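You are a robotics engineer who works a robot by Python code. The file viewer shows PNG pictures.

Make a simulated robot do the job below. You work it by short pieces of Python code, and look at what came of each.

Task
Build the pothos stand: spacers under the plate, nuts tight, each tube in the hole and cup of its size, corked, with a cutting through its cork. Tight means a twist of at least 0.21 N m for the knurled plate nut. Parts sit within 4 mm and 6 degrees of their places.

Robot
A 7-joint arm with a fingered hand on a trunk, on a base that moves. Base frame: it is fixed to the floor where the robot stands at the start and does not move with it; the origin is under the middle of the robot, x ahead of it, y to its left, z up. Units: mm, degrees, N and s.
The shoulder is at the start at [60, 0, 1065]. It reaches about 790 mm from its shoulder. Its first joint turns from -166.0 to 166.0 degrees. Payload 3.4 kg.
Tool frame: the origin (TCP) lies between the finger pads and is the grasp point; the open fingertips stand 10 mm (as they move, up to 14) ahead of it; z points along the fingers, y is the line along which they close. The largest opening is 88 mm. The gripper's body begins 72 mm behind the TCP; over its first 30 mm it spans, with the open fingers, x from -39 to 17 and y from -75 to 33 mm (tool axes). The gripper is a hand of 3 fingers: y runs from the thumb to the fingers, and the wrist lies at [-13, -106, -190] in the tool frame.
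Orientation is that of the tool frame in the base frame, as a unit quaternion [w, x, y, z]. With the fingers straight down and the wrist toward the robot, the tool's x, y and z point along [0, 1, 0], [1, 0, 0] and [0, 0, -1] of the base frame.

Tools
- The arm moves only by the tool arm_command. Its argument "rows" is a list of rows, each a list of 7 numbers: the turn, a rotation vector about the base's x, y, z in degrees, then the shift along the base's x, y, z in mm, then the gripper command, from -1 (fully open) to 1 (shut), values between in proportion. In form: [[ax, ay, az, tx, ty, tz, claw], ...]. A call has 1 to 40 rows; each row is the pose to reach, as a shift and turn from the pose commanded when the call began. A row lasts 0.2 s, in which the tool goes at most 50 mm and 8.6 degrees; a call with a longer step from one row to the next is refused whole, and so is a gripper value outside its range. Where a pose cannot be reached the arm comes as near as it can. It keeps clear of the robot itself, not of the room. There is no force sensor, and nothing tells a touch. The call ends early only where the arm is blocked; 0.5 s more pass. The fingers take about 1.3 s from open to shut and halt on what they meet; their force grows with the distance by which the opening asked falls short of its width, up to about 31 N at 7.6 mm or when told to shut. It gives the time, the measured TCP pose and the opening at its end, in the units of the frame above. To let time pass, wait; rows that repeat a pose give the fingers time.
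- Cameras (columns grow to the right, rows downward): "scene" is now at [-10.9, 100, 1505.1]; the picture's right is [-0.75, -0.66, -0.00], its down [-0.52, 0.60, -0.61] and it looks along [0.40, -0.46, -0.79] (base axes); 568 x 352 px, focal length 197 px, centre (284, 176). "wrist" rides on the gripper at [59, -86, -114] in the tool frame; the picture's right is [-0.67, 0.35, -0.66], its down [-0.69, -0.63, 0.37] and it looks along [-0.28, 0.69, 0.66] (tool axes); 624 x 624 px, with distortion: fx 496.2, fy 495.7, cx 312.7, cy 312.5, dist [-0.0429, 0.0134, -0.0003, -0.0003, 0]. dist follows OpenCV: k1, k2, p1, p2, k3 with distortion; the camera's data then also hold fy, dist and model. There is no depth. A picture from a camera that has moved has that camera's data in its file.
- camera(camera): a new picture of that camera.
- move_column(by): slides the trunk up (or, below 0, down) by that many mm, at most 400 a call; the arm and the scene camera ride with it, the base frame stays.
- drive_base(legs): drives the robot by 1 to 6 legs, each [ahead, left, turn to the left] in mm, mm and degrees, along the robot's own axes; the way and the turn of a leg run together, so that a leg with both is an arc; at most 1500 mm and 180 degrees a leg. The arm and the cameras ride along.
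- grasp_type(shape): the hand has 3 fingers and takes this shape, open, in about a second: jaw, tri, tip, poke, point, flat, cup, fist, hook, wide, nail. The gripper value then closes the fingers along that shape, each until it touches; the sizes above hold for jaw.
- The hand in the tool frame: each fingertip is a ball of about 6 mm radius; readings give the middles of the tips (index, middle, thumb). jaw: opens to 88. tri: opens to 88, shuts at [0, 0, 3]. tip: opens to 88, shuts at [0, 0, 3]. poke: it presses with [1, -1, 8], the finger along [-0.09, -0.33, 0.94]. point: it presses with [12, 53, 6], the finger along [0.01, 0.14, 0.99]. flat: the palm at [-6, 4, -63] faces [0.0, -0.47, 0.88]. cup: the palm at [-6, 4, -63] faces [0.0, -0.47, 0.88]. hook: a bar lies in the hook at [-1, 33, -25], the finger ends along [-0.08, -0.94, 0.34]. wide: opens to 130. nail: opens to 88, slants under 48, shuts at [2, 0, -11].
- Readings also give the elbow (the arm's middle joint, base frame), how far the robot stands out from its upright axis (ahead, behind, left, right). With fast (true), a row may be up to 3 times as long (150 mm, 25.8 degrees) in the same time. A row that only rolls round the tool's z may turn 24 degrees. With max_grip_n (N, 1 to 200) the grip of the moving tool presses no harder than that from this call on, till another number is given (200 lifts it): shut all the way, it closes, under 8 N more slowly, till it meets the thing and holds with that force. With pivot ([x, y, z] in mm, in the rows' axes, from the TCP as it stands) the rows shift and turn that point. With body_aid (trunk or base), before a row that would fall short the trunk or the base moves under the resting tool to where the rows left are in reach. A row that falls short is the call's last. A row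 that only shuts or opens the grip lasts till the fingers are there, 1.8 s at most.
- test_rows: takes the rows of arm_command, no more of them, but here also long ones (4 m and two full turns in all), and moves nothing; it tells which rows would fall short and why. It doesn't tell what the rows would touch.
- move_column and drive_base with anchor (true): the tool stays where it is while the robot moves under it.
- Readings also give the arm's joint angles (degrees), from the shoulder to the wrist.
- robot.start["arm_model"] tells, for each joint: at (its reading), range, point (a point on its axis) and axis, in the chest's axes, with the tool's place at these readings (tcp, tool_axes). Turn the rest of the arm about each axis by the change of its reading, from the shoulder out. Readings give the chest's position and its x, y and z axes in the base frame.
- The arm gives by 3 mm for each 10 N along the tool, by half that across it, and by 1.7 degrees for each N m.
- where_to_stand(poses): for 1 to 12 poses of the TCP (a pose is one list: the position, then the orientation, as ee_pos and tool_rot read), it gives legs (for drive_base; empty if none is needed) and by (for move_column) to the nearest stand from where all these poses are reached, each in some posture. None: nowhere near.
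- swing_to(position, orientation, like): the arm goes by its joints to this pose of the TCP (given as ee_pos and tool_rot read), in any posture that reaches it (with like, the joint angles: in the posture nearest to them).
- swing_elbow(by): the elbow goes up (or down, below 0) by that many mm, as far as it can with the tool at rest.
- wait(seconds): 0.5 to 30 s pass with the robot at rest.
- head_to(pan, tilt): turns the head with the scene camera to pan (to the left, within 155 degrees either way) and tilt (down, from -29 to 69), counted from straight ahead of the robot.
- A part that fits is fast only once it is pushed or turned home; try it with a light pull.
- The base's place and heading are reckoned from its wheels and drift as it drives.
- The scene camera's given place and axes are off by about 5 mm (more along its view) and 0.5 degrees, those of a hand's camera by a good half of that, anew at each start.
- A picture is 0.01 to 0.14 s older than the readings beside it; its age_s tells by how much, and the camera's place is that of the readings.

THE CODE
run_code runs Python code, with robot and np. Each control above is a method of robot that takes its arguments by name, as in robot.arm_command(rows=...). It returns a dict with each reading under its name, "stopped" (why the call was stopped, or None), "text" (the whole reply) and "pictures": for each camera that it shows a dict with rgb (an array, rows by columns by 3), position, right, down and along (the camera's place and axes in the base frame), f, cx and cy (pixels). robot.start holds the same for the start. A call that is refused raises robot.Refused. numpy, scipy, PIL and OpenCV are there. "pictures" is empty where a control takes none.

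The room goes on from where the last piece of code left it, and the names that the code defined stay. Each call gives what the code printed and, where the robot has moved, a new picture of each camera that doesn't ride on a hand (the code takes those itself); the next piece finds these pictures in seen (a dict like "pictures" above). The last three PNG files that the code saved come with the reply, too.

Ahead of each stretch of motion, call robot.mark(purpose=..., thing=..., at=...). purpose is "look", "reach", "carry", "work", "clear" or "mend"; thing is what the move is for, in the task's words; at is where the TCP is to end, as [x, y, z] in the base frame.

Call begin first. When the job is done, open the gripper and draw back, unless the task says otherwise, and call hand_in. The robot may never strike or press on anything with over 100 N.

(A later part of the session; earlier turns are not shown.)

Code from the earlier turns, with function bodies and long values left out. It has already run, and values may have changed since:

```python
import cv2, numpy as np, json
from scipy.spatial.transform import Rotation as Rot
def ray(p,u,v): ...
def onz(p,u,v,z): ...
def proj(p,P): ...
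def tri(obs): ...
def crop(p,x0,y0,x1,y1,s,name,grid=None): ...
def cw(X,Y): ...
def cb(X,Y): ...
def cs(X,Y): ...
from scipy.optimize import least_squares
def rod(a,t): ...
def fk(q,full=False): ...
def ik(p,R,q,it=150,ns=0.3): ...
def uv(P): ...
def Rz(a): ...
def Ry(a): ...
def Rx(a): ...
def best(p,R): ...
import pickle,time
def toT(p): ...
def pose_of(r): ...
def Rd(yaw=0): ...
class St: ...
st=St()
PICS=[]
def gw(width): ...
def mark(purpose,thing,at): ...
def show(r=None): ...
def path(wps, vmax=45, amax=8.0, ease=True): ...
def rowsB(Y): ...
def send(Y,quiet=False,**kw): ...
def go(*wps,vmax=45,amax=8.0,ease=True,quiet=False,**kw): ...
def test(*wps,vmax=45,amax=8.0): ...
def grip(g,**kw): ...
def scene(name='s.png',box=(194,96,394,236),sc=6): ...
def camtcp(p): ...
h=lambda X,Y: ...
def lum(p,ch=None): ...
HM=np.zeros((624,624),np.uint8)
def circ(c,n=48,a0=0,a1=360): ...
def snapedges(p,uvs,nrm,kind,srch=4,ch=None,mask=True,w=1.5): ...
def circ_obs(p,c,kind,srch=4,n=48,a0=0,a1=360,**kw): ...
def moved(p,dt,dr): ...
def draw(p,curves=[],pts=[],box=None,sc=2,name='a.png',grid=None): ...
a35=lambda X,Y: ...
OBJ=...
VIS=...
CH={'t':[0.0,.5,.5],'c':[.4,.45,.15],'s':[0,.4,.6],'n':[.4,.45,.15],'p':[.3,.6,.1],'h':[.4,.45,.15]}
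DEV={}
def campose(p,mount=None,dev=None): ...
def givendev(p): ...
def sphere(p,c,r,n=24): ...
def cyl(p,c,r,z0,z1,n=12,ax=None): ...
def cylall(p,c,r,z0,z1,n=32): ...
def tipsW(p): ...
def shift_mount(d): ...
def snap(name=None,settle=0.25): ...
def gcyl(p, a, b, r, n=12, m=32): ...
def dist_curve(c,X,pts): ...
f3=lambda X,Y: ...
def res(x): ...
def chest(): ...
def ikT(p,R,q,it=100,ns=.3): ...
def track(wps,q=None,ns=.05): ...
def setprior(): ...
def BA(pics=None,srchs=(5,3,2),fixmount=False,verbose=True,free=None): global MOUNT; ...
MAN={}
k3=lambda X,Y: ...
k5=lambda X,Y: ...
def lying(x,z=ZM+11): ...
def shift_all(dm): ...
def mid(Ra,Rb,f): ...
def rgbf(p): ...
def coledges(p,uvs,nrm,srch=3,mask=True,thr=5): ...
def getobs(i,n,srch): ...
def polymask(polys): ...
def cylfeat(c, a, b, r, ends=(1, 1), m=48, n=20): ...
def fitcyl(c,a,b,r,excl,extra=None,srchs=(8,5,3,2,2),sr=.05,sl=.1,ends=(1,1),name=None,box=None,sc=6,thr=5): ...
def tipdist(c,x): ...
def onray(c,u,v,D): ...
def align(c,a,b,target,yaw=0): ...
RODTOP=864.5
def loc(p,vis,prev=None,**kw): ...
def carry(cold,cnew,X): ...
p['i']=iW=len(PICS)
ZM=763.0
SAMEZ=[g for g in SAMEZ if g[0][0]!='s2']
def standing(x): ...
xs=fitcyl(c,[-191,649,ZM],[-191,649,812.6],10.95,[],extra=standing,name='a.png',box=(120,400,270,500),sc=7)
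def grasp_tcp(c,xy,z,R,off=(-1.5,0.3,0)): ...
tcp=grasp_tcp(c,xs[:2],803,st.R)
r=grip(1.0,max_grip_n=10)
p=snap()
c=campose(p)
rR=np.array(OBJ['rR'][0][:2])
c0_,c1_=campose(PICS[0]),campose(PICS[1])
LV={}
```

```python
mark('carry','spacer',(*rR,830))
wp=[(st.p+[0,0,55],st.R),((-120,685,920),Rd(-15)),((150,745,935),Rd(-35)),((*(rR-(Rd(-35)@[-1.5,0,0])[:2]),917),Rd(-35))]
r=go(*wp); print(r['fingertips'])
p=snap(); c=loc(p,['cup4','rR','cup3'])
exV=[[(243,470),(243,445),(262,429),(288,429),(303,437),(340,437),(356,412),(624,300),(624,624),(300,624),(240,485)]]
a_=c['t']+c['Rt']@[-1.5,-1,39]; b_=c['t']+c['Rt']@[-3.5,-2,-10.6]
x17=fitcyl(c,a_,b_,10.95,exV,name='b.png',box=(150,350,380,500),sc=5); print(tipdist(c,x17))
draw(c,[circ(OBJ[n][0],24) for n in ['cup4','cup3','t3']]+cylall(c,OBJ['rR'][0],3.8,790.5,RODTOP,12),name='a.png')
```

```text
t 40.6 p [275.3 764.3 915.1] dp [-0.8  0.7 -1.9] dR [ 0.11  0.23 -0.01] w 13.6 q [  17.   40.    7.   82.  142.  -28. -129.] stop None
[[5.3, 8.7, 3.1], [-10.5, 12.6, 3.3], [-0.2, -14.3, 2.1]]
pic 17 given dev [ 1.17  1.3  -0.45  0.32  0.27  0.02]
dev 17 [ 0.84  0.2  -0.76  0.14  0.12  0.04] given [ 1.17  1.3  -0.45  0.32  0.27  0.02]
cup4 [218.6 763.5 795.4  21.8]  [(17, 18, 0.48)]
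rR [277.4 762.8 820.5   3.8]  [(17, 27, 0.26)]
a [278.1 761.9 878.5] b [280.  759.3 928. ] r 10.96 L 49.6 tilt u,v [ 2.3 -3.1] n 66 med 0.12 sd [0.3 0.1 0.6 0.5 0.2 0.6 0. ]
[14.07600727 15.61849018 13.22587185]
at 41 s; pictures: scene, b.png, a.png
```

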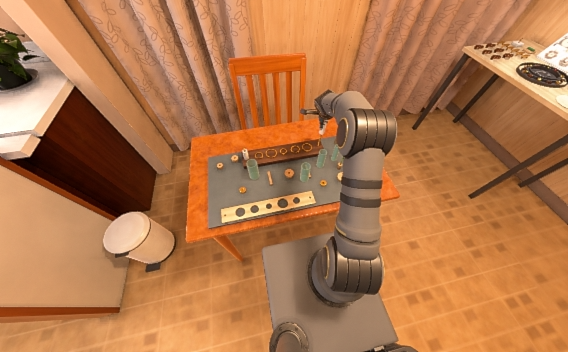

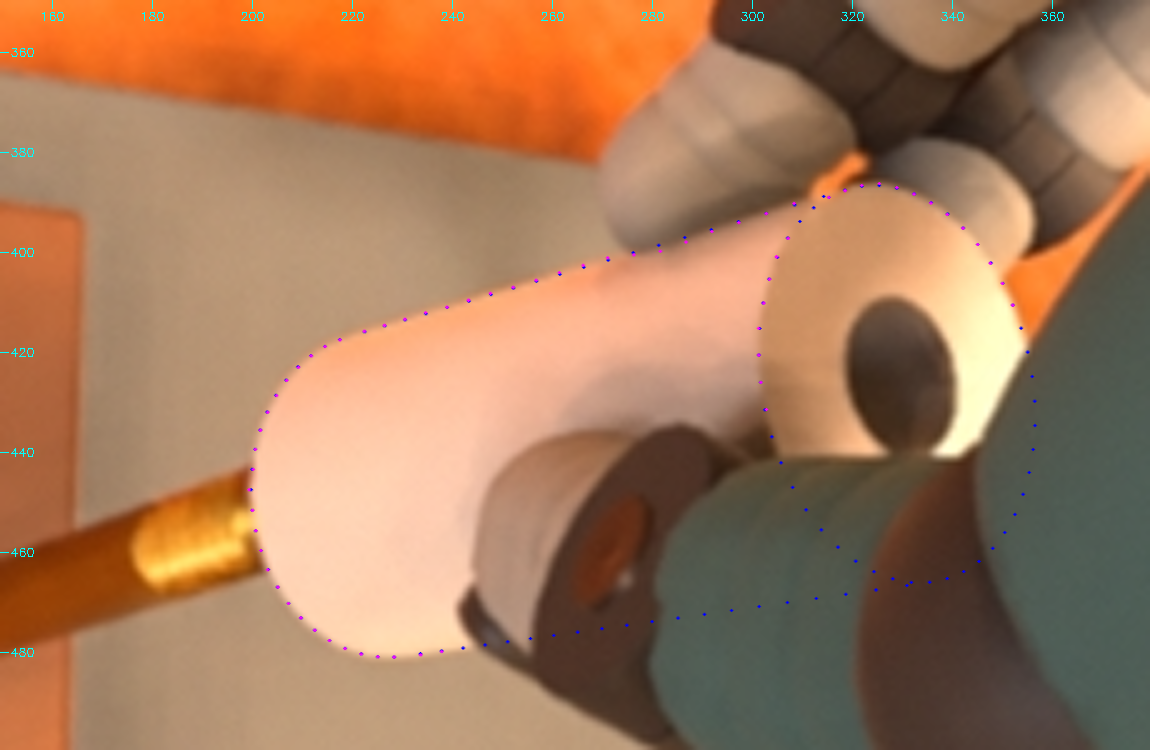

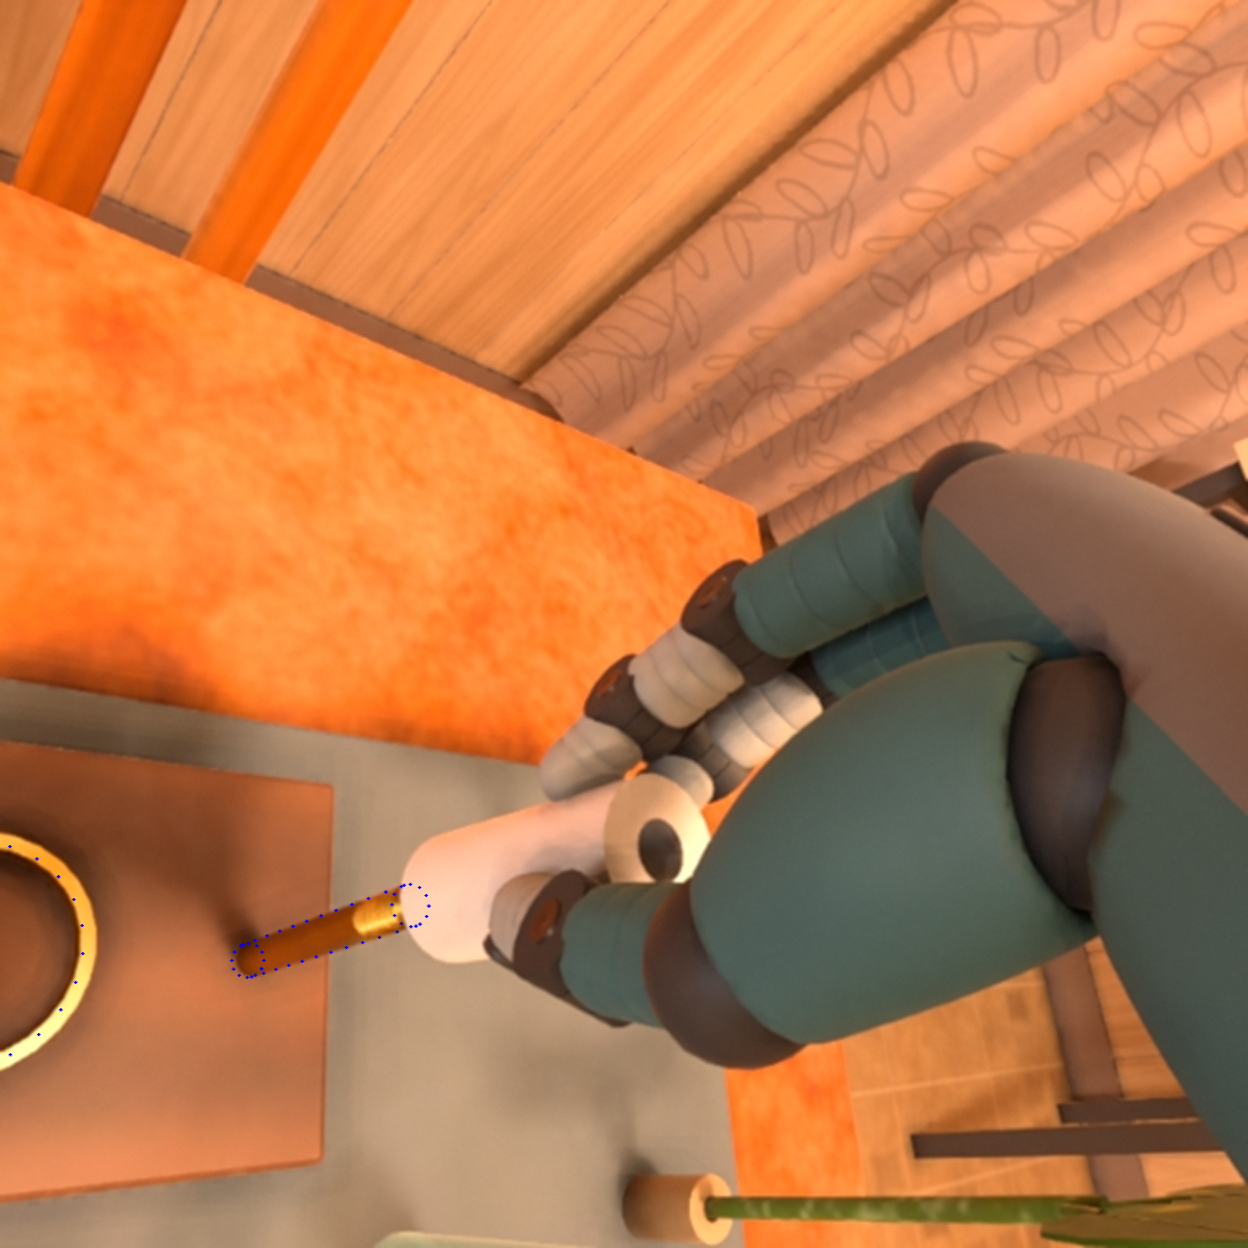

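```python
_getobs=getobs
def getobs(i,n,srch):
    if not n.startswith('cup'): return _getobs(i,n,srch)
    c=OBJ[n][0]; p=campose(PICS[i]); scale=p['f']/np.linalg.norm(np.array(c[:3])-p['position'])
    if scale<1.3: return _getobs(i,n,srch)
    out=[]
    for dr,k in ((-1.45,'in'),(1.45,'out')):
        D,E,N=circ_obs(p,[*c[:3],c[3]+dr],k,srch,n=28,ch=CH['c']); out.append((D*(c[3]+dr)/c[3],E,N))
    return tuple(np.vstack([o[j] for o in out]) for j in range(3))
c=loc(PICS[17],['cup4','rR'],17)
x17=fitcyl(c,x17[:3],x17[3:6],10.95,exV,extra=lambda x:[(x[2]-(c['t'][2]-38.8))/.5],srchs=(3,2))
pp,RR=align(c,x17[:3],x17[3:6],[*rR,871])
go((pp,RR),(pp+[0,0,-8],RR),(pp+[0,0,-20],RR),vmax=5,amax=2.5)
cprev=c; p=snap(); c=loc(p,['cup4','rR'],17,verbose=False); print(DEV[p['i']].round(2))
ab=carry(cprev,c,[x17[:3],x17[3:6]]); print(ab.round(1))
x18=fitcyl(c,ab[0],ab[1],10.95,exV,srchs=(4,3,2),name='b.png',box=(120,340,380,500),sc=5); print(tipdist(c,x18))
```

```text
dev 17 [ 0.01 -0.07 -1.37  0.14  0.14  0.02] given [ 1.17  1.3  -0.45  0.32  0.27  0.02]
cup4 [218.6 763.5 795.4  21.8]  [(17, 22, 0.36)]
rR [277.4 762.8 820.5   3.8]  [(17, 28, 0.33)]
a [277.6 761.8 877.3] b [279.8 759.2 926.8] r 10.99 L 49.7 tilt u,v [ 2.5 -3. ] n 66 med 0.14 sd [0.2 0.1 0.4 0.4 0.2 0.4 0. ]
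t 42.4 p [275.6 767.  889.7] dp [ 1.4  0.4 -0.8] dR [-0.01  0.02  0.13] w 13.6 q [  14.   45.    5.   79.  138.  -30. -127.] stop None
pic 18 given dev [ 2.87  1.42  1.26  0.11 -0.05  0.07]
[ 1.43  0.78 -0.42  0.05 -0.03  0.06]
[[278.9 763.6 852. ]
 [278.7 763.7 901.6]]
a [277.7 763.2 852.4] b [278.6 763.6 902.1] r 10.95 L 49.7 tilt u,v [1.  0.5] n 69 med 0.14 sd [0.3 0.1 0.5 0.5 0.2 0.5 0. ]
[14.11419105 15.61027787 13.24909832]
at 42 s; pictures: scene, b.png
```

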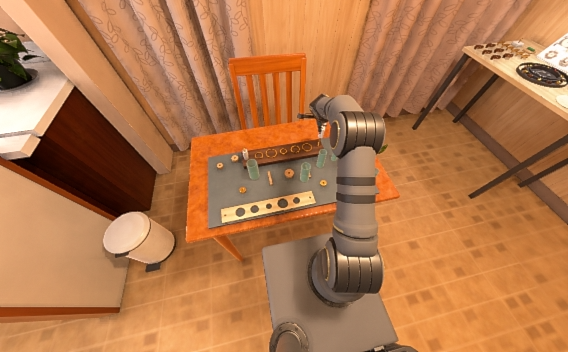

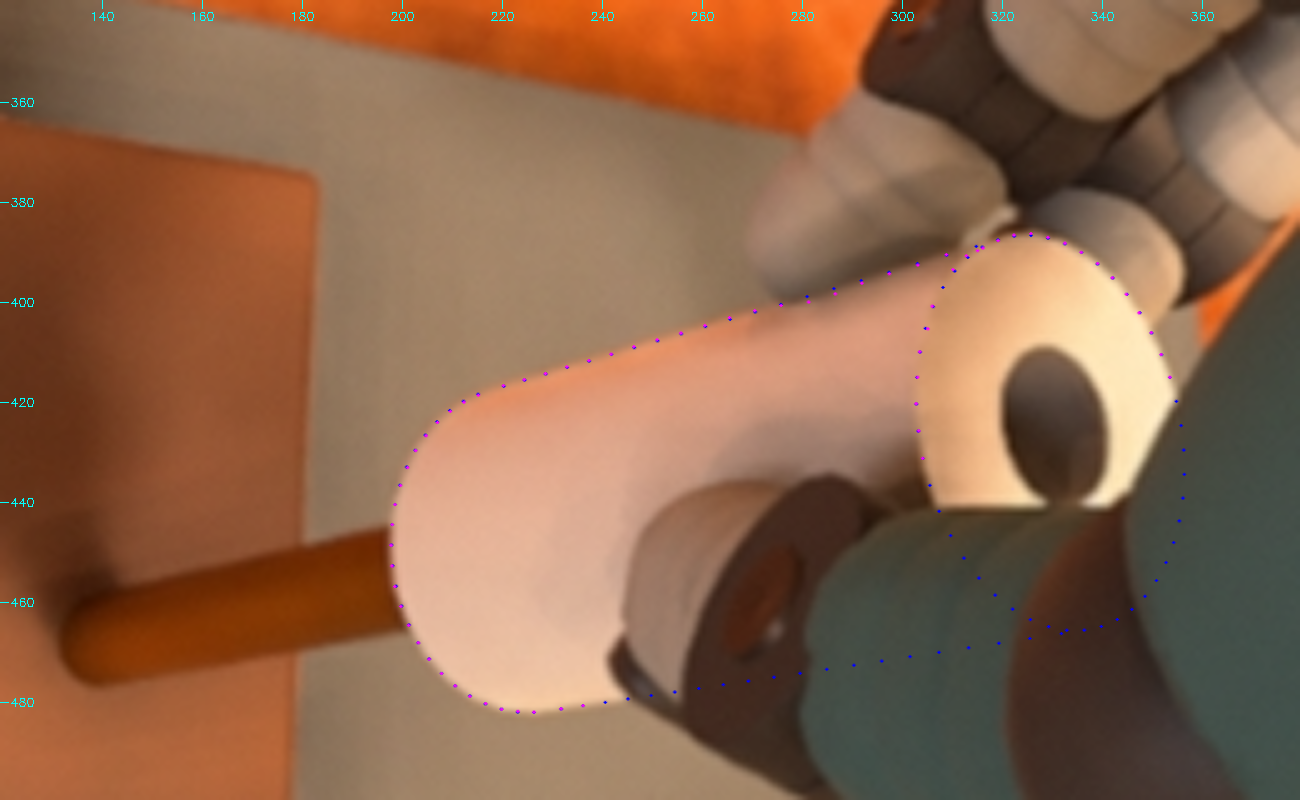

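```python
go((st.p+[-1,-0.6,-10],st.R),(st.p+[-1,-0.6,-61],st.R),vmax=15)
cprev=c; p=snap(); c=loc(p,['cup4'],18,verbose=False); print(DEV[p['i']].round(2))
ab=carry(cprev,c,[x18[:3],x18[3:6]]); print(ab.round(1))
x19=fitcyl(c,ab[0],ab[1],10.95,exV,srchs=(4,3,2),name='b.png',box=(120,300,400,520),sc=4)
c0=campose(PICS[iW])
hL=onz(c0,*cw(125,140),771);hR=onz(c0,*cw(544,914),771); PC=(hL+hR)/2; print(hL,hR,PC,np.linalg.norm(hL-hR))
wp=[(st.p+[0,0,55],st.R,gw(45)),((200,715,925),Rd(-65),gw(55)),((60,590,905),Rd(-135),gw(75)),(PC+[0,0,45],Rd(-180.3),gw(84))]
T=track(wp); print(T.round()[::2]); test(*wp)
```

```text
t 44.1 p [273.6 767.1 830.4] dp [0.4 1.  0.9] dR [-0.11 -0.21  0.14] w 12.8 q [  11.   52.    1.   78.  133.  -24. -118.] stop None
pic 19 given dev [ 0.43  2.06  1.13  0.07 -0.05 -0.01]
[ 0.25  1.22 -0.1   0.03 -0.03 -0.01]
[[275.5 763.  791.7]
 [276.4 763.4 841.4]]
a [276.7 762.7 792.6] b [277.  763.1 842.3] r 10.94 L 49.7 tilt u,v [0.4 0.5] n 65 med 0.09 sd [0.4 0.1 0.6 0.6 0.2 0.6 0. ]
[-190.0702934   514.73762275  771.        ] [159.48887169 512.75542669 771.        ] [-15.29071085 513.74652472 771.        ] 349.5647851262321
[[  14.   49.    5.   80.  131.  -26. -119.    0.]
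 [  13.   39.    9.   85.  129.  -37. -109.    0.]
 [   7.   35.    9.   90.  127.  -48.  -87.    0.]
 [   2.   35.   11.   90.  129.  -61.  -71.    0.]
 [  -1.   36.   14.   88.  134.  -73.  -56.    0.]
 [  -2.   39.   17.   86.  139.  -83.  -41.    0.]
 [  -2.   41.   21.   84.  146.  -90.  -26.    0.]
 [  -1.   43.   26.   84.  153.  -94.   -9.    0.]
 [   3.   47.   32.   87.  158.  -92.    9.    0.]
 [   9.   52.   40.   91.  160.  -84.   26.    0.]
 [  15.   58.   47.   94.  157.  -78.   40.    0.]]
every row is in reach
fingertips at the last pose, as now bent (base frame): [[471.0, -185.0, 814.0], [473.0, -170.0, 813.0], [494.0, -188.0, 814.0]]
at 44 s; pictures: scene, b.png
```

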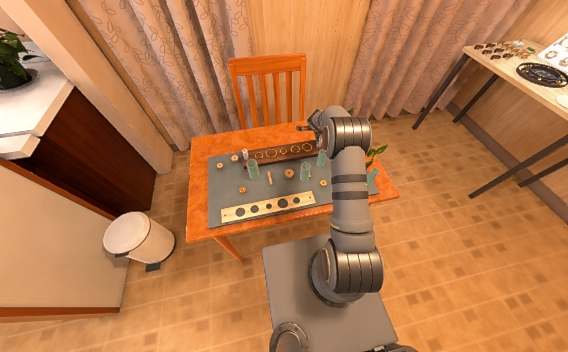

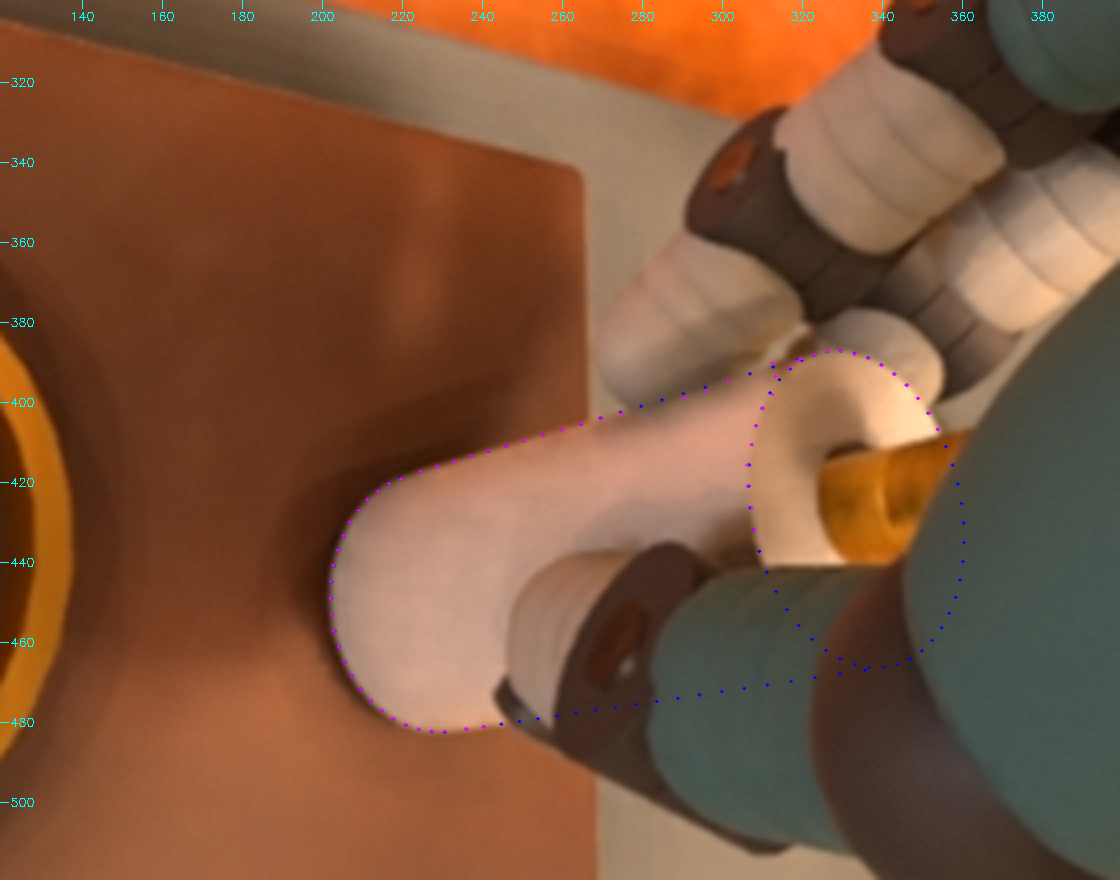

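```python
mark('clear','spacer',st.p+[0,0,55])
grip(gw(42),quiet=True)
mark('reach','plate',PC+[0,0,1])
wp=[(st.p+[0,0,55],st.R,gw(45)),((200,715,925),Rd(-65),gw(55)),((60,590,910),Rd(-135),gw(75)),(PC+[0,0,65],Rd(-180.3),-1)]
go(*wp)
p=snap(); DEV[p['i']]=np.r_[givendev(p)[:3]/3+(p['tp']-p['cp'])/3,givendev(p)[3:]/2]; c=campose(p)
ex_=(hR-hL)/np.linalg.norm(hR-hL); ey_=np.cross([0,0,1],ex_)
cur=[circ([*(PC+ex_*k*58),r_]) for k,r_ in zip((-2,-1,0,1,2),(21,18.5,13.5,23.5,16))]+[circ([*hR,4.5],12),circ([*hL,4.5],12)]+[PC+np.linspace(-190,190,60)[:,None]*ex_+sg*29*ey_ for sg in (-1,1)]
draw(c,cur,name='a.png')
```

```text
t 50.3 p [-16.  515.1 836.4] dp [-0.7  1.4  0.4] dR [ 0.25 -0.03  0.13] w 85.2 q [ 11.  52.  42.  94. 164. -79.  35.] stop None
pic 20 given dev [ 1.34  1.02  1.16  0.02 -0.1   0.08]
at 50 s; pictures: scene, a.png
```

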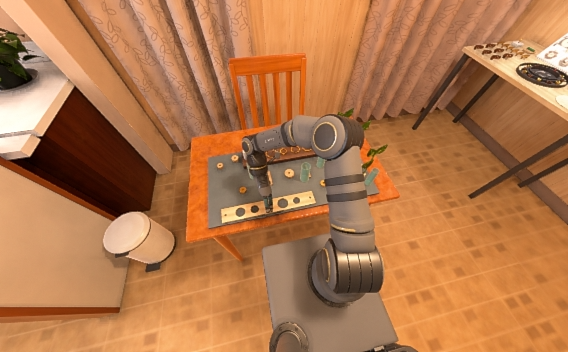

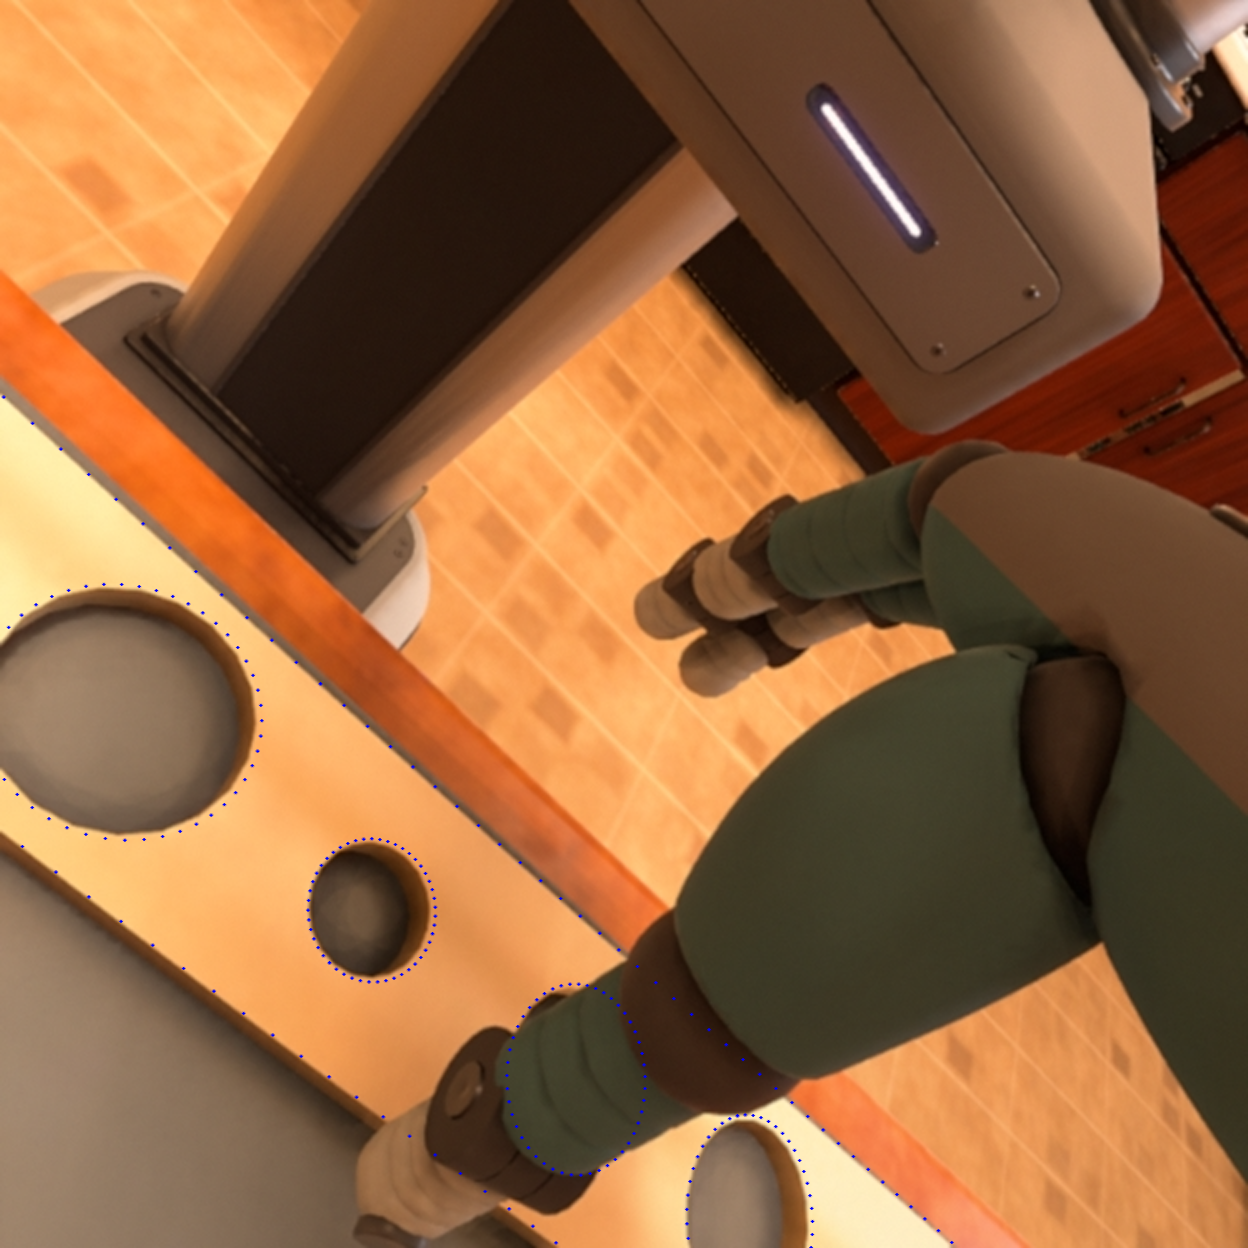

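```python
for n,k,r_ in (('p4',-2,20),('p3',-1,17.5),('p1',0,12.5),('p5',1,22.5),('p2',2,15)): OBJ[n]=[[*(PC+ex_*k*58),r_],'in']
OBJ['pL']=[[*hL,4.5],'in'];OBJ['pR']=[[*hR,4.5],'in']
VIS[iW]+=['p4','p3','p1','p5','p2','pL','pR']; VIS[20]=['p1','p5','p4']
HM0=HM.copy()
SAMEZ.append([(n,0) for n in ['p4','p3','p1','p5','p2','pL','pR']])
for i in (12,13,18,19): VIS.pop(i,None)
VIS[11]=['cup2','cup5','rL','cB']; VIS[15]=['cA']
t0=time.time(); BA(srchs=(3,2)); print(time.time()-t0)
c=campose(PICS[20])
draw(c,[circ(OBJ[n][0]) for n in ['p1','p5','p4']]+[circ(np.array(OBJ[n][0])-[0,0,6,0],24) for n in ['p1','p5']],box=(0,280,240,520),sc=5,name='a.png')
```

```text
mount [ 0.38  6.4   3.44 -0.14 -0.26 -0.25] [0.31 0.43 0.62 0.04 0.04 0.06]
dev 0 [0.38 0.45 0.46 0.09 0.1  0.1 ] given [1.56 0.81 0.69 0.07 0.12 0.13]
dev 1 [-0.4   1.56  0.43  0.02 -0.01 -0.02] given [-1.42  2.64  0.51 -0.02 -0.05  0.01]
dev 2 [-0.23 -1.2   1.26 -0.05 -0.04 -0.09] given [-0.14 -0.32  1.83 -0.06 -0.02 -0.07]
dev 3 [ 0.91 -0.06 -0.88 -0.   -0.06 -0.1 ] given [ 0.68  1.71  0.98  0.02 -0.06 -0.07]
dev 5 [ 0.73  0.94  0.7  -0.03 -0.02 -0.05] given [ 0.76  1.75  1.67 -0.03 -0.02 -0.03]
dev 6 [ 0.81  1.04  0.65  0.13 -0.11  0.15] given [ 1.53  2.13  0.6   0.16 -0.05  0.19]
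dev 7 [-0.24  0.04  0.94  0.05  0.01  0.11] given [ 1.09  0.04  1.11  0.19 -0.02  0.13]
dev 10 [ 0.15  1.06  0.64 -0.04  0.17  0.1 ] given [ 1.09  0.9   1.06 -0.08  0.31  0.23]
dev 11 [ 0.5   1.53  1.45 -0.07  0.01  0.18] given [ 0.66  2.35  2.48 -0.15  0.03  0.23]
dev 14 [ 4.14  2.43  0.11 -0.04  0.09 -0.45] given [-1.06  0.84  0.97  0.08  0.06 -0.13]
dev 15 [ 0.23  0.17  1.02  0.07 -0.1   0.05] given [ 0.4  -0.23  2.62  0.13 -0.19  0.11]
dev 17 [-0.04  0.11 -1.25  0.16  0.14  0.01] given [ 1.17  1.3  -0.45  0.32  0.27  0.02]
dev 20 [ 0.34  0.79  0.4   0.03 -0.04  0.06] given [ 1.34  1.02  1.16  0.02 -0.1   0.08]
cup2 [-12.9 766.7 795.4  17. ] [0.4 0.6 0.6] [(2, 18, 0.36), (3, 56, 0.16), (5, 56, 0.15), (10, 28, 0.15), (11, 56, 0.17), (14, 15, 0.15)]
cup5 [ 45.  765.9 795.4  24.5] [0.4 0.5 0.6] [(2, 45, 0.52), (3, 39, 0.2), (5, 30, 0.19), (10, 32, 0.15), (11, 28, 0.18), (14, 23, 0.12)]
cup1 [103.  765.2 795.5  14.4] [0.4 0.5 0.6] [(1, 10, 0.27), (2, 27, 0.23), (6, 56, 0.21), (7, 54, 0.26), (14, 14, 0.11)]
cup3 [160.9 764.6 795.4  19.4] [0.4 0.5 0.6] [(0, 19, 0.11), (1, 27, 0.19), (2, 37, 0.19), (6, 56, 0.28), (7, 56, 0.33), (14, 19, 0.1)]
cup4 [218.8 763.8 795.5  21.9] [0.4 0.5 0.6] [(0, 21, 0.11), (1, 31, 0.18), (2, 40, 0.16), (6, 56, 0.35), (7, 55, 0.46), (17, 22, 0.34)]
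t3 [256.5 668.7 857.2  15.7] [0.4 0.5 0.6] [(0, 18, 0.2), (1, 29, 0.52), (2, 37, 0.52), (6, 36, 0.54)]
t4 [163.8 613.1 857.3  18.2] [0.4 0.5 0.6] [(0, 19, 0.21), (2, 45, 0.91), (6, 45, 0.52), (7, 46, 0.42), (14, 22, 0.2)]
t2 [428.4 528.1 857.3  13.3] [0.5 0.6 0.6] [(0, 19, 0.63), (1, 20, 0.65)]
t5 [-50.2 679.7 857.3  20.7] [0.4 0.6 0.6] [(3, 39, 0.61), (14, 20, 0.59)]
cD [325.7 572.8 783.5   3.8] [0.5 0.5 0.6] [(0, 10, 0.45), (1, 12, 0.11), (6, 2, 0.02), (14, 2, 0.06)]
cE [420.2 610.  783.5   3.7] [0.6 0.6 0.6] [(1, 12, 0.05), (6, 2, 0.17)]
n2 [235.6 566.6 775.2   4.1] [0.4 0.5 0.8] [(0, 12, 0.41), (2, 12, 0.14), (14, 2, 0.06)]
cC [102.  645.7 783.5   3.9] [0.4 0.5 0.6] [(2, 9, 0.09), (6, 12, 0.09), (7, 13, 0.06), (14, 2, 0.23)]
cB [-125.9  787.4  783.6    4. ] [0.4 0.7 0.6] [(3, 12, 0.16), (11, 12, 0.13)]
k1 [ 10.  681.6 774.    0. ] [0.4 0.9 1.1] [(3, 2, 0.05), (5, 2, 0.04)]
k2 [ 20.  681.3 774.    0. ] [0.4 0.9 1.1] [(3, 2, 0.19), (5, 2, 0.06), (6, 2, 0.26)]
k3 [  9.2 611.9 763.5   0. ] [0.4 0.7 1.3] [(3, 2, 0.26), (5, 2, 0.65), (6, 2, 0.16)]
k4 [ 19.  611.5 763.5   0. ] [0.4 0.7 1.3] [(3, 2, 0.24), (5, 2, 0.06), (6, 2, 1.21)]
k5 [ 19.1 611.8 774.    0. ] [0.4 0.6 1.1] [(3, 2, 0.52), (5, 2, 0.44), (6, 2, 0.31)]
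rL [-71.8 767.6 819.7   3.8] [0.4 0.6 8. ] [(3, 28, 0.54), (10, 25, 0.23), (11, 28, 0.28)]
rR [277.5 763.2 820.7   3.8] [0.5 0.5 8. ] [(1, 27, 0.39), (2, 9, 0.19), (6, 28, 0.11), (7, 24, 0.15), (17, 28, 0.18)]
cA [-196.9  759.9  782.9    3.9] [0.7 1.3 1.3] [(14, 2, 0.05), (15, 12, 0.06)]
p4 [-130.2  514.6  771.1   19.9] [0.9 0.6 0.8] [(14, 21, 0.23), (20, 22, 0.17)]
p3 [-72.4 514.2 771.2  17.2] [0.8 0.6 0.8] [(14, 19, 0.07)]
p1 [-14.6 513.9 771.2  12.6] [0.6 0.5 0.8] [(14, 14, 0.29), (20, 46, 0.14)]
p5 [ 43.1 513.6 771.2  22.5] [0.5 0.5 0.8] [(14, 26, 0.23), (20, 39, 0.26)]
p2 [101.2 513.3 771.2  14.8] [0.5 0.6 0.8] [(14, 18, 0.06)]
pL [-189.3  514.8  771.2    4.1] [1.1 0.7 0.8] [(14, 12, 0.06)]
pR [159.8 513.1 771.2   4. ] [0.5 0.7 0.8] [(14, 12, 0.05)]
2.502607583999634
at 50 s; pictures: a.png
```

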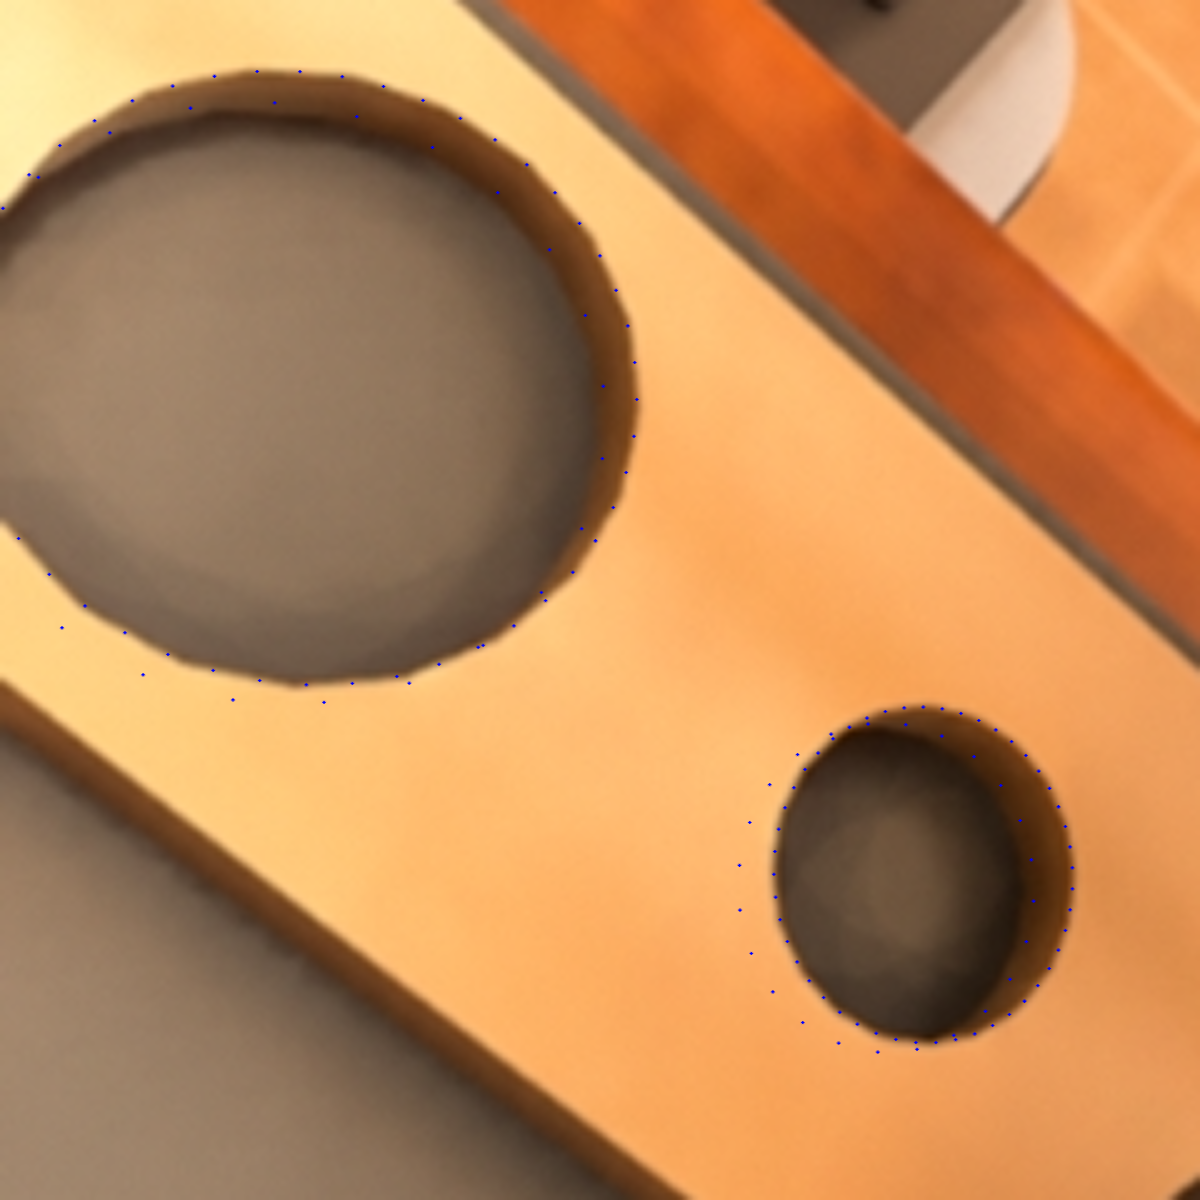

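```python
PC=np.array(OBJ['p1'][0][:3]); R_=Rd(-180.3)
tcp=np.array([PC[0]+2.5,PC[1],771.7])-DEV[20][:3]
go((tcp+[0,0,35],R_,-1),(tcp,R_,gw(80)),vmax=22)
p=snap(); c=loc(p,['p1','p5'],20); print(tipsW(c).round(1))
draw(c,[circ(OBJ[n][0]) for n in ['p1','p5','p4','p2']]+[sphere(c,x,6) for x in tipsW(c)],name='a.png')
```

```text
t 51.8 p [-12.3 513.5 769.5] dp [ 0.1  0.4 -1.8] dR [0.06 0.1  0.13] w 79.7 q [ 17.  68.  50.  92. 148. -77.  43.] stop None
pic 21 given dev [ 0.32  0.5   0.14  0.05 -0.09  0.2 ]
dev 21 [ 0.72 -0.09  0.29  0.04 -0.01  0.11] given [ 0.32  0.5   0.14  0.05 -0.09  0.2 ]
p1 [-14.6 513.9 771.2  12.6]  [(21, 48, 0.15)]
p5 [ 43.1 513.6 771.2  22.5]  [(21, 48, 0.35)]
[[ -6.9 467.1 769.2]
 [-20.5 467.3 768.2]
 [-11.5 558.9 770.5]]
at 52 s; pictures: scene, a.png
```

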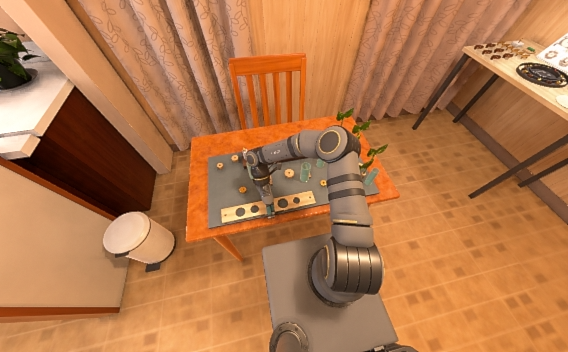

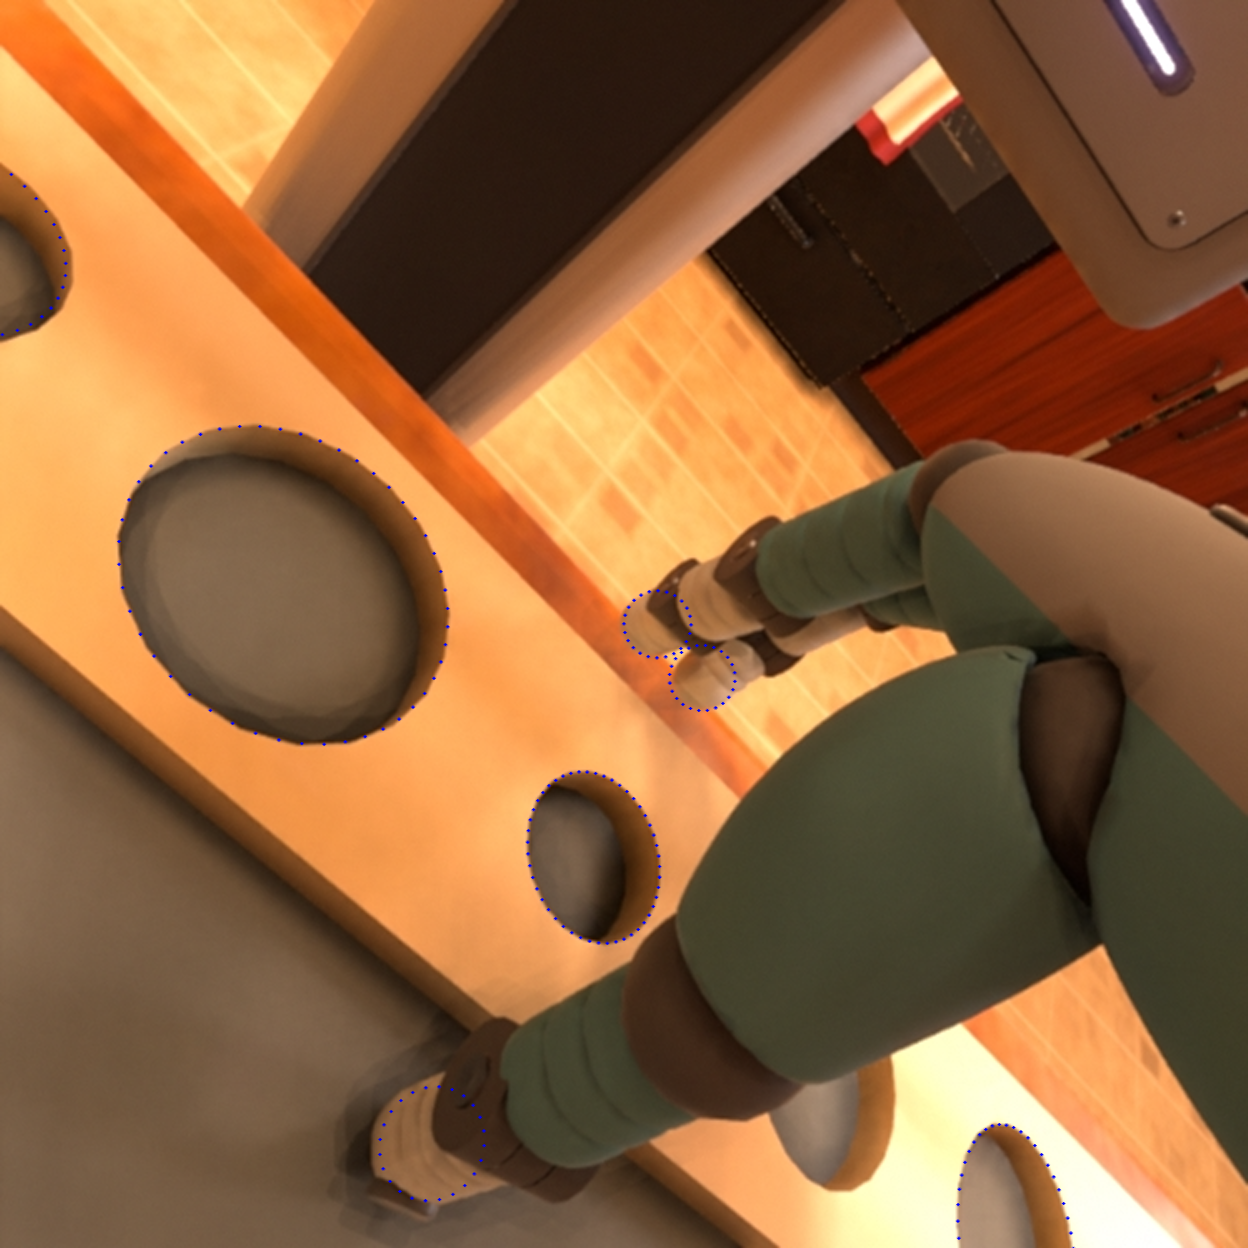

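```python
r=grip(1.0,max_grip_n=20); print(r['fingertips'])
HOLES={'2':(115.8,15.0),'5':(57.9,22.5),'1':(0,12.55),'3':(-57.9,17.5),'4':(-115.8,20.0)}
HMP=np.zeros((624,624),np.uint8)
cv2.fillPoly(HMP,[np.array([(624,245),(500,215),(460,222),(380,250),(335,275),(300,300),(285,345),(300,385),(345,400),(338,462),(305,478),(245,488),(200,500),(195,575),(300,600),(405,548),(545,478),(624,620)])],1)
def platefeat(W=29.2):
    X=[];T=[];id_=[]
    for k,(n,(x,r_)) in enumerate(HOLES.items()):
        a=np.linspace(0,2*np.pi,40,endpoint=False); X.append(np.c_[x+r_*np.cos(a),r_*np.sin(a),0*a]); T.append(np.c_[-np.sin(a),np.cos(a),0*a]); id_+=[k]*40
    for k,sg in ((5,1),(6,-1)):
        t=np.linspace(-188,188,95); X.append(np.c_[t,sg*W+0*t,0*t]); T.append(np.tile([sg*1.,0,0],(95,1))); id_+=[k]*95
    return np.vstack(X),np.vstack(T),np.array(id_)
def fitplate(c,P,R,srchs=(6,3,2),name=None,fitW=False,W=29.2):
    # plate frame: x along (hole 2 at +x), z up, origin at the top's middle
    for s_ in srchs:
        X,T,id_=platefeat(W); Xw=P+X@R.T; vis=(Xw-c['position'])@c['along']>40
        q=proj(c,Xw); t=proj(c,Xw+.1*T@R.T)-q; t/=np.linalg.norm(t,axis=1)[:,None]; N=np.c_[t[:,1],-t[:,0]]
        # normal points into the wood
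        N*=np.sign(((proj(c,Xw+.1*np.cross(T,[0,0,1])@R.T)-q)*N).sum(1))[:,None]
        E,ok,bb=snapedges(c,q,N,'in',s_,ch=CH['p'],mask=False)
        qi=np.clip(q.round().astype(int),0,623); ok&=vis&(HMP[qi[:,1],qi[:,0]]==0)&(bb>8)
        def ee(x):
            Xx=platefeat(W+x[6])[0]; Rn=Rot.from_rotvec(np.radians(x[3:6])).as_matrix()@R
            return ((proj(c,P+x[:3]+Xx[ok]@Rn.T)-E[ok])*N[ok]).sum(1)
        def res(x):
            e=ee(x); return np.r_[np.sign(e)*np.sqrt(2*(np.sqrt(1+(e/.3)**2)-1))*.7,x[6]/(1 if fitW else .001)]
        so=least_squares(res,np.zeros(7),method='lm'); x=so.x; e=ee(x)
        P=P+x[:3]; R=Rot.from_rotvec(np.radians(x[3:6])).as_matrix()@R; W+=x[6]
    print('P',P.round(2),'yaw',np.degrees(np.arctan2(R[1,0],R[0,0])).round(2),'z-axis',np.degrees(R[:2,2]).round(2),'W',round(W,2),'ends',(P+174.6*R[:,0]).round(1),(P-174.6*R[:,0]).round(1))
    print('  sd',np.sqrt(np.diag(np.linalg.inv(so.jac.T@so.jac))).round(2),[(int(k),int((id_[ok]==k).sum()),float(np.median(np.abs(e[id_[ok]==k])).round(2))) for k in set(id_[ok])])
    if name: draw(c,[(P+platefeat(W)[0]@R.T)[vis]],[E[ok]],name=name)
    return P,R
c21=campose(PICS[21]); P21,R21=fitplate(c21,PC,Rz(-.28),fitW=True)
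p=snap(); DEV[p['i']]=DEV[21].copy(); c=campose(p)
P22,R22=fitplate(c,P21,R21,name='a.png',fitW=True); print(tipsW(c).round(1))
```

```text
t 53.4 p [-11.9 512.7 771.1] dp [ 0.6 -0.4 -0.2] dR [0.06 0.1  0.13] w 53.2 q [ 17.  68.  50.  92. 148. -77.  43.] stop None
[[4.7, 34.9, 3.4], [-9.3, 36.0, 2.8], [0.0, -29.5, 3.5]]
P [-14.91 513.58 770.65] yaw -0.38 z-axis [0.01 0.41] W 28.88 ends [159.7 512.4 770.6] [-189.5  514.7  770.7]
  sd [0.03 0.03 0.05 0.11 0.03 0.03 0.04] [(0, 13, 0.26), (1, 40, 0.37), (2, 40, 0.25), (3, 19, 0.19), (4, 19, 0.21), (5, 22, 0.03), (6, 50, 0.07)]
pic 22 given dev [ 0.22 -0.23  1.78 -0.07 -0.02  0.25]
P [-15.33 512.76 769.81] yaw 0.52 z-axis [-0.27  7.87] W 28.22 ends [159.3 514.3 770.4] [-189.9  511.2  769.2]
  sd [0.05 0.07 0.1  0.45 0.06 0.06 0.11] [(0, 2, 0.85), (1, 15, 0.42), (2, 11, 0.91), (3, 7, 0.46), (4, 11, 1.2), (5, 22, 0.23), (6, 49, 0.1)]
[[ -7.2 478.1 768.2]
 [-21.2 477.1 768.8]
 [-11.7 542.5 768.1]]
at 53 s; pictures: scene, a.png
```

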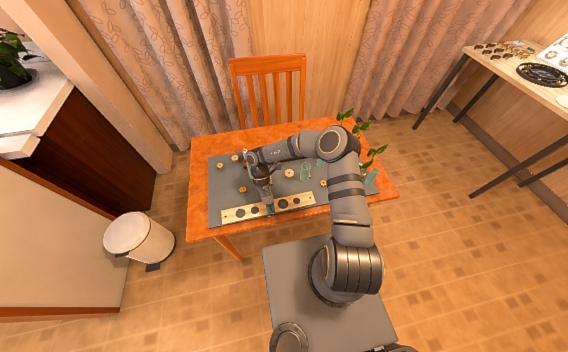

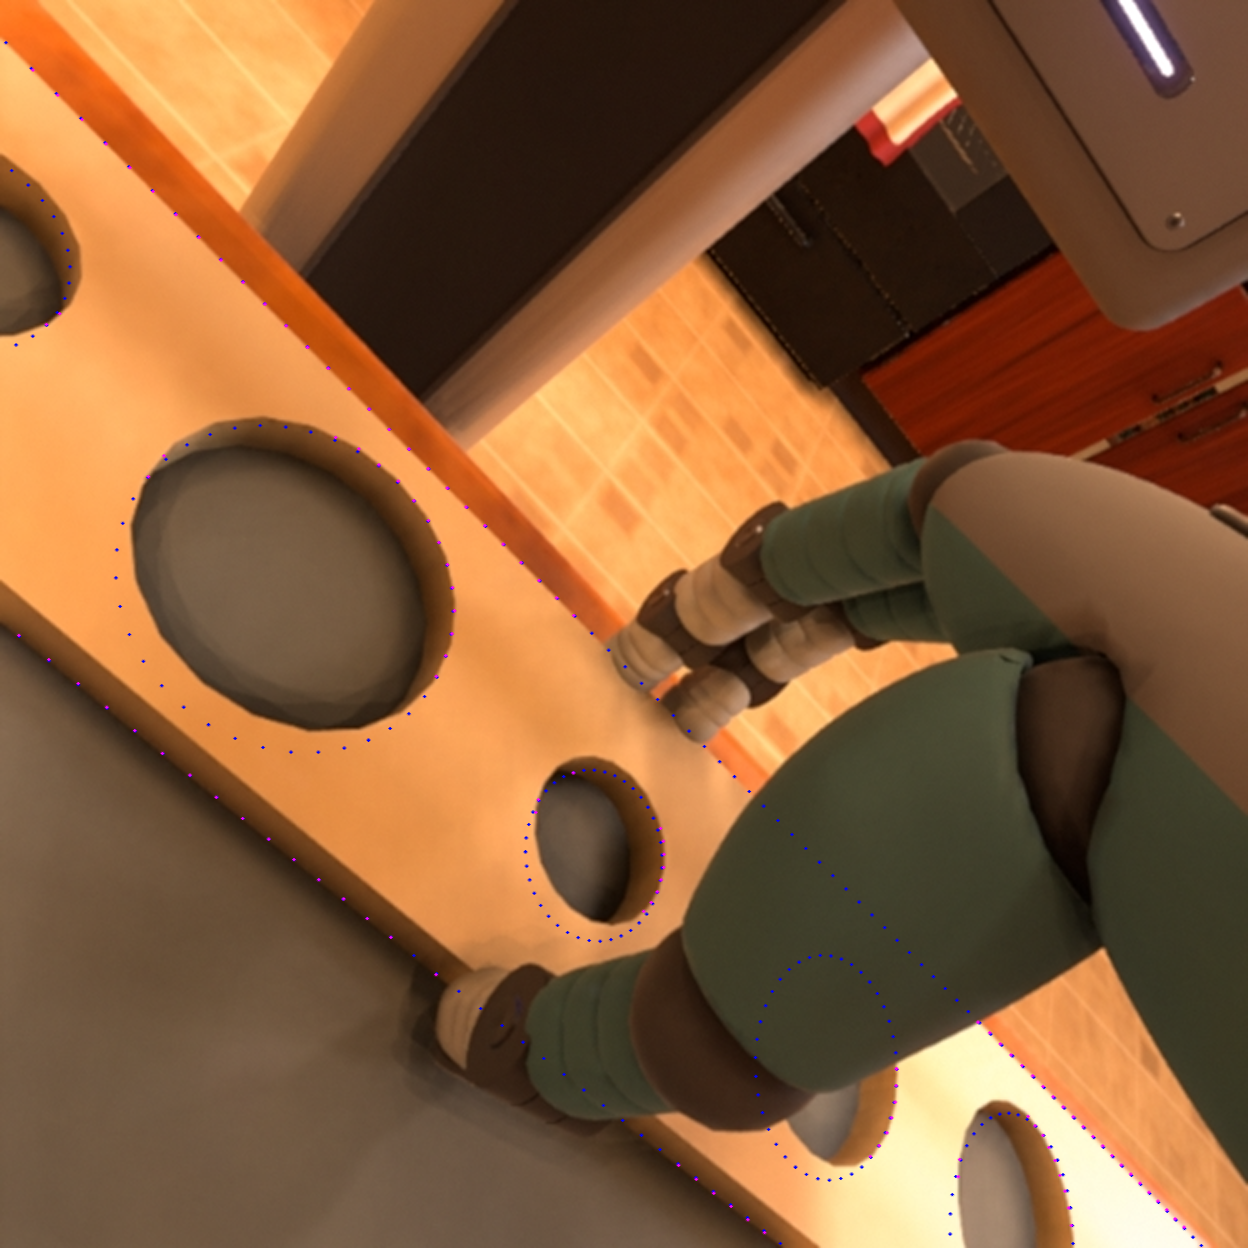

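```python
P22,R22=fitplate(c,P21+[0,-3,0],R21,srchs=(8,6,3,2),name='a.png',W=28.9)
crop(PICS[22],280,280,400,400,8,'b.png')
```

```text
P [-14.81 510.36 770.29] yaw 0.34 z-axis [-0.    0.03] W 28.9 ends [159.8 511.4 770.3] [-189.4  509.3  770.3]
  sd [0.03 0.03 0.05 0.06 0.03 0.03 0.  ] [(0, 14, 0.37), (1, 40, 0.33), (2, 35, 0.26), (3, 15, 0.21), (4, 22, 0.24), (5, 24, 0.02), (6, 51, 0.09)]
at 53 s; pictures: a.png, b.png
```

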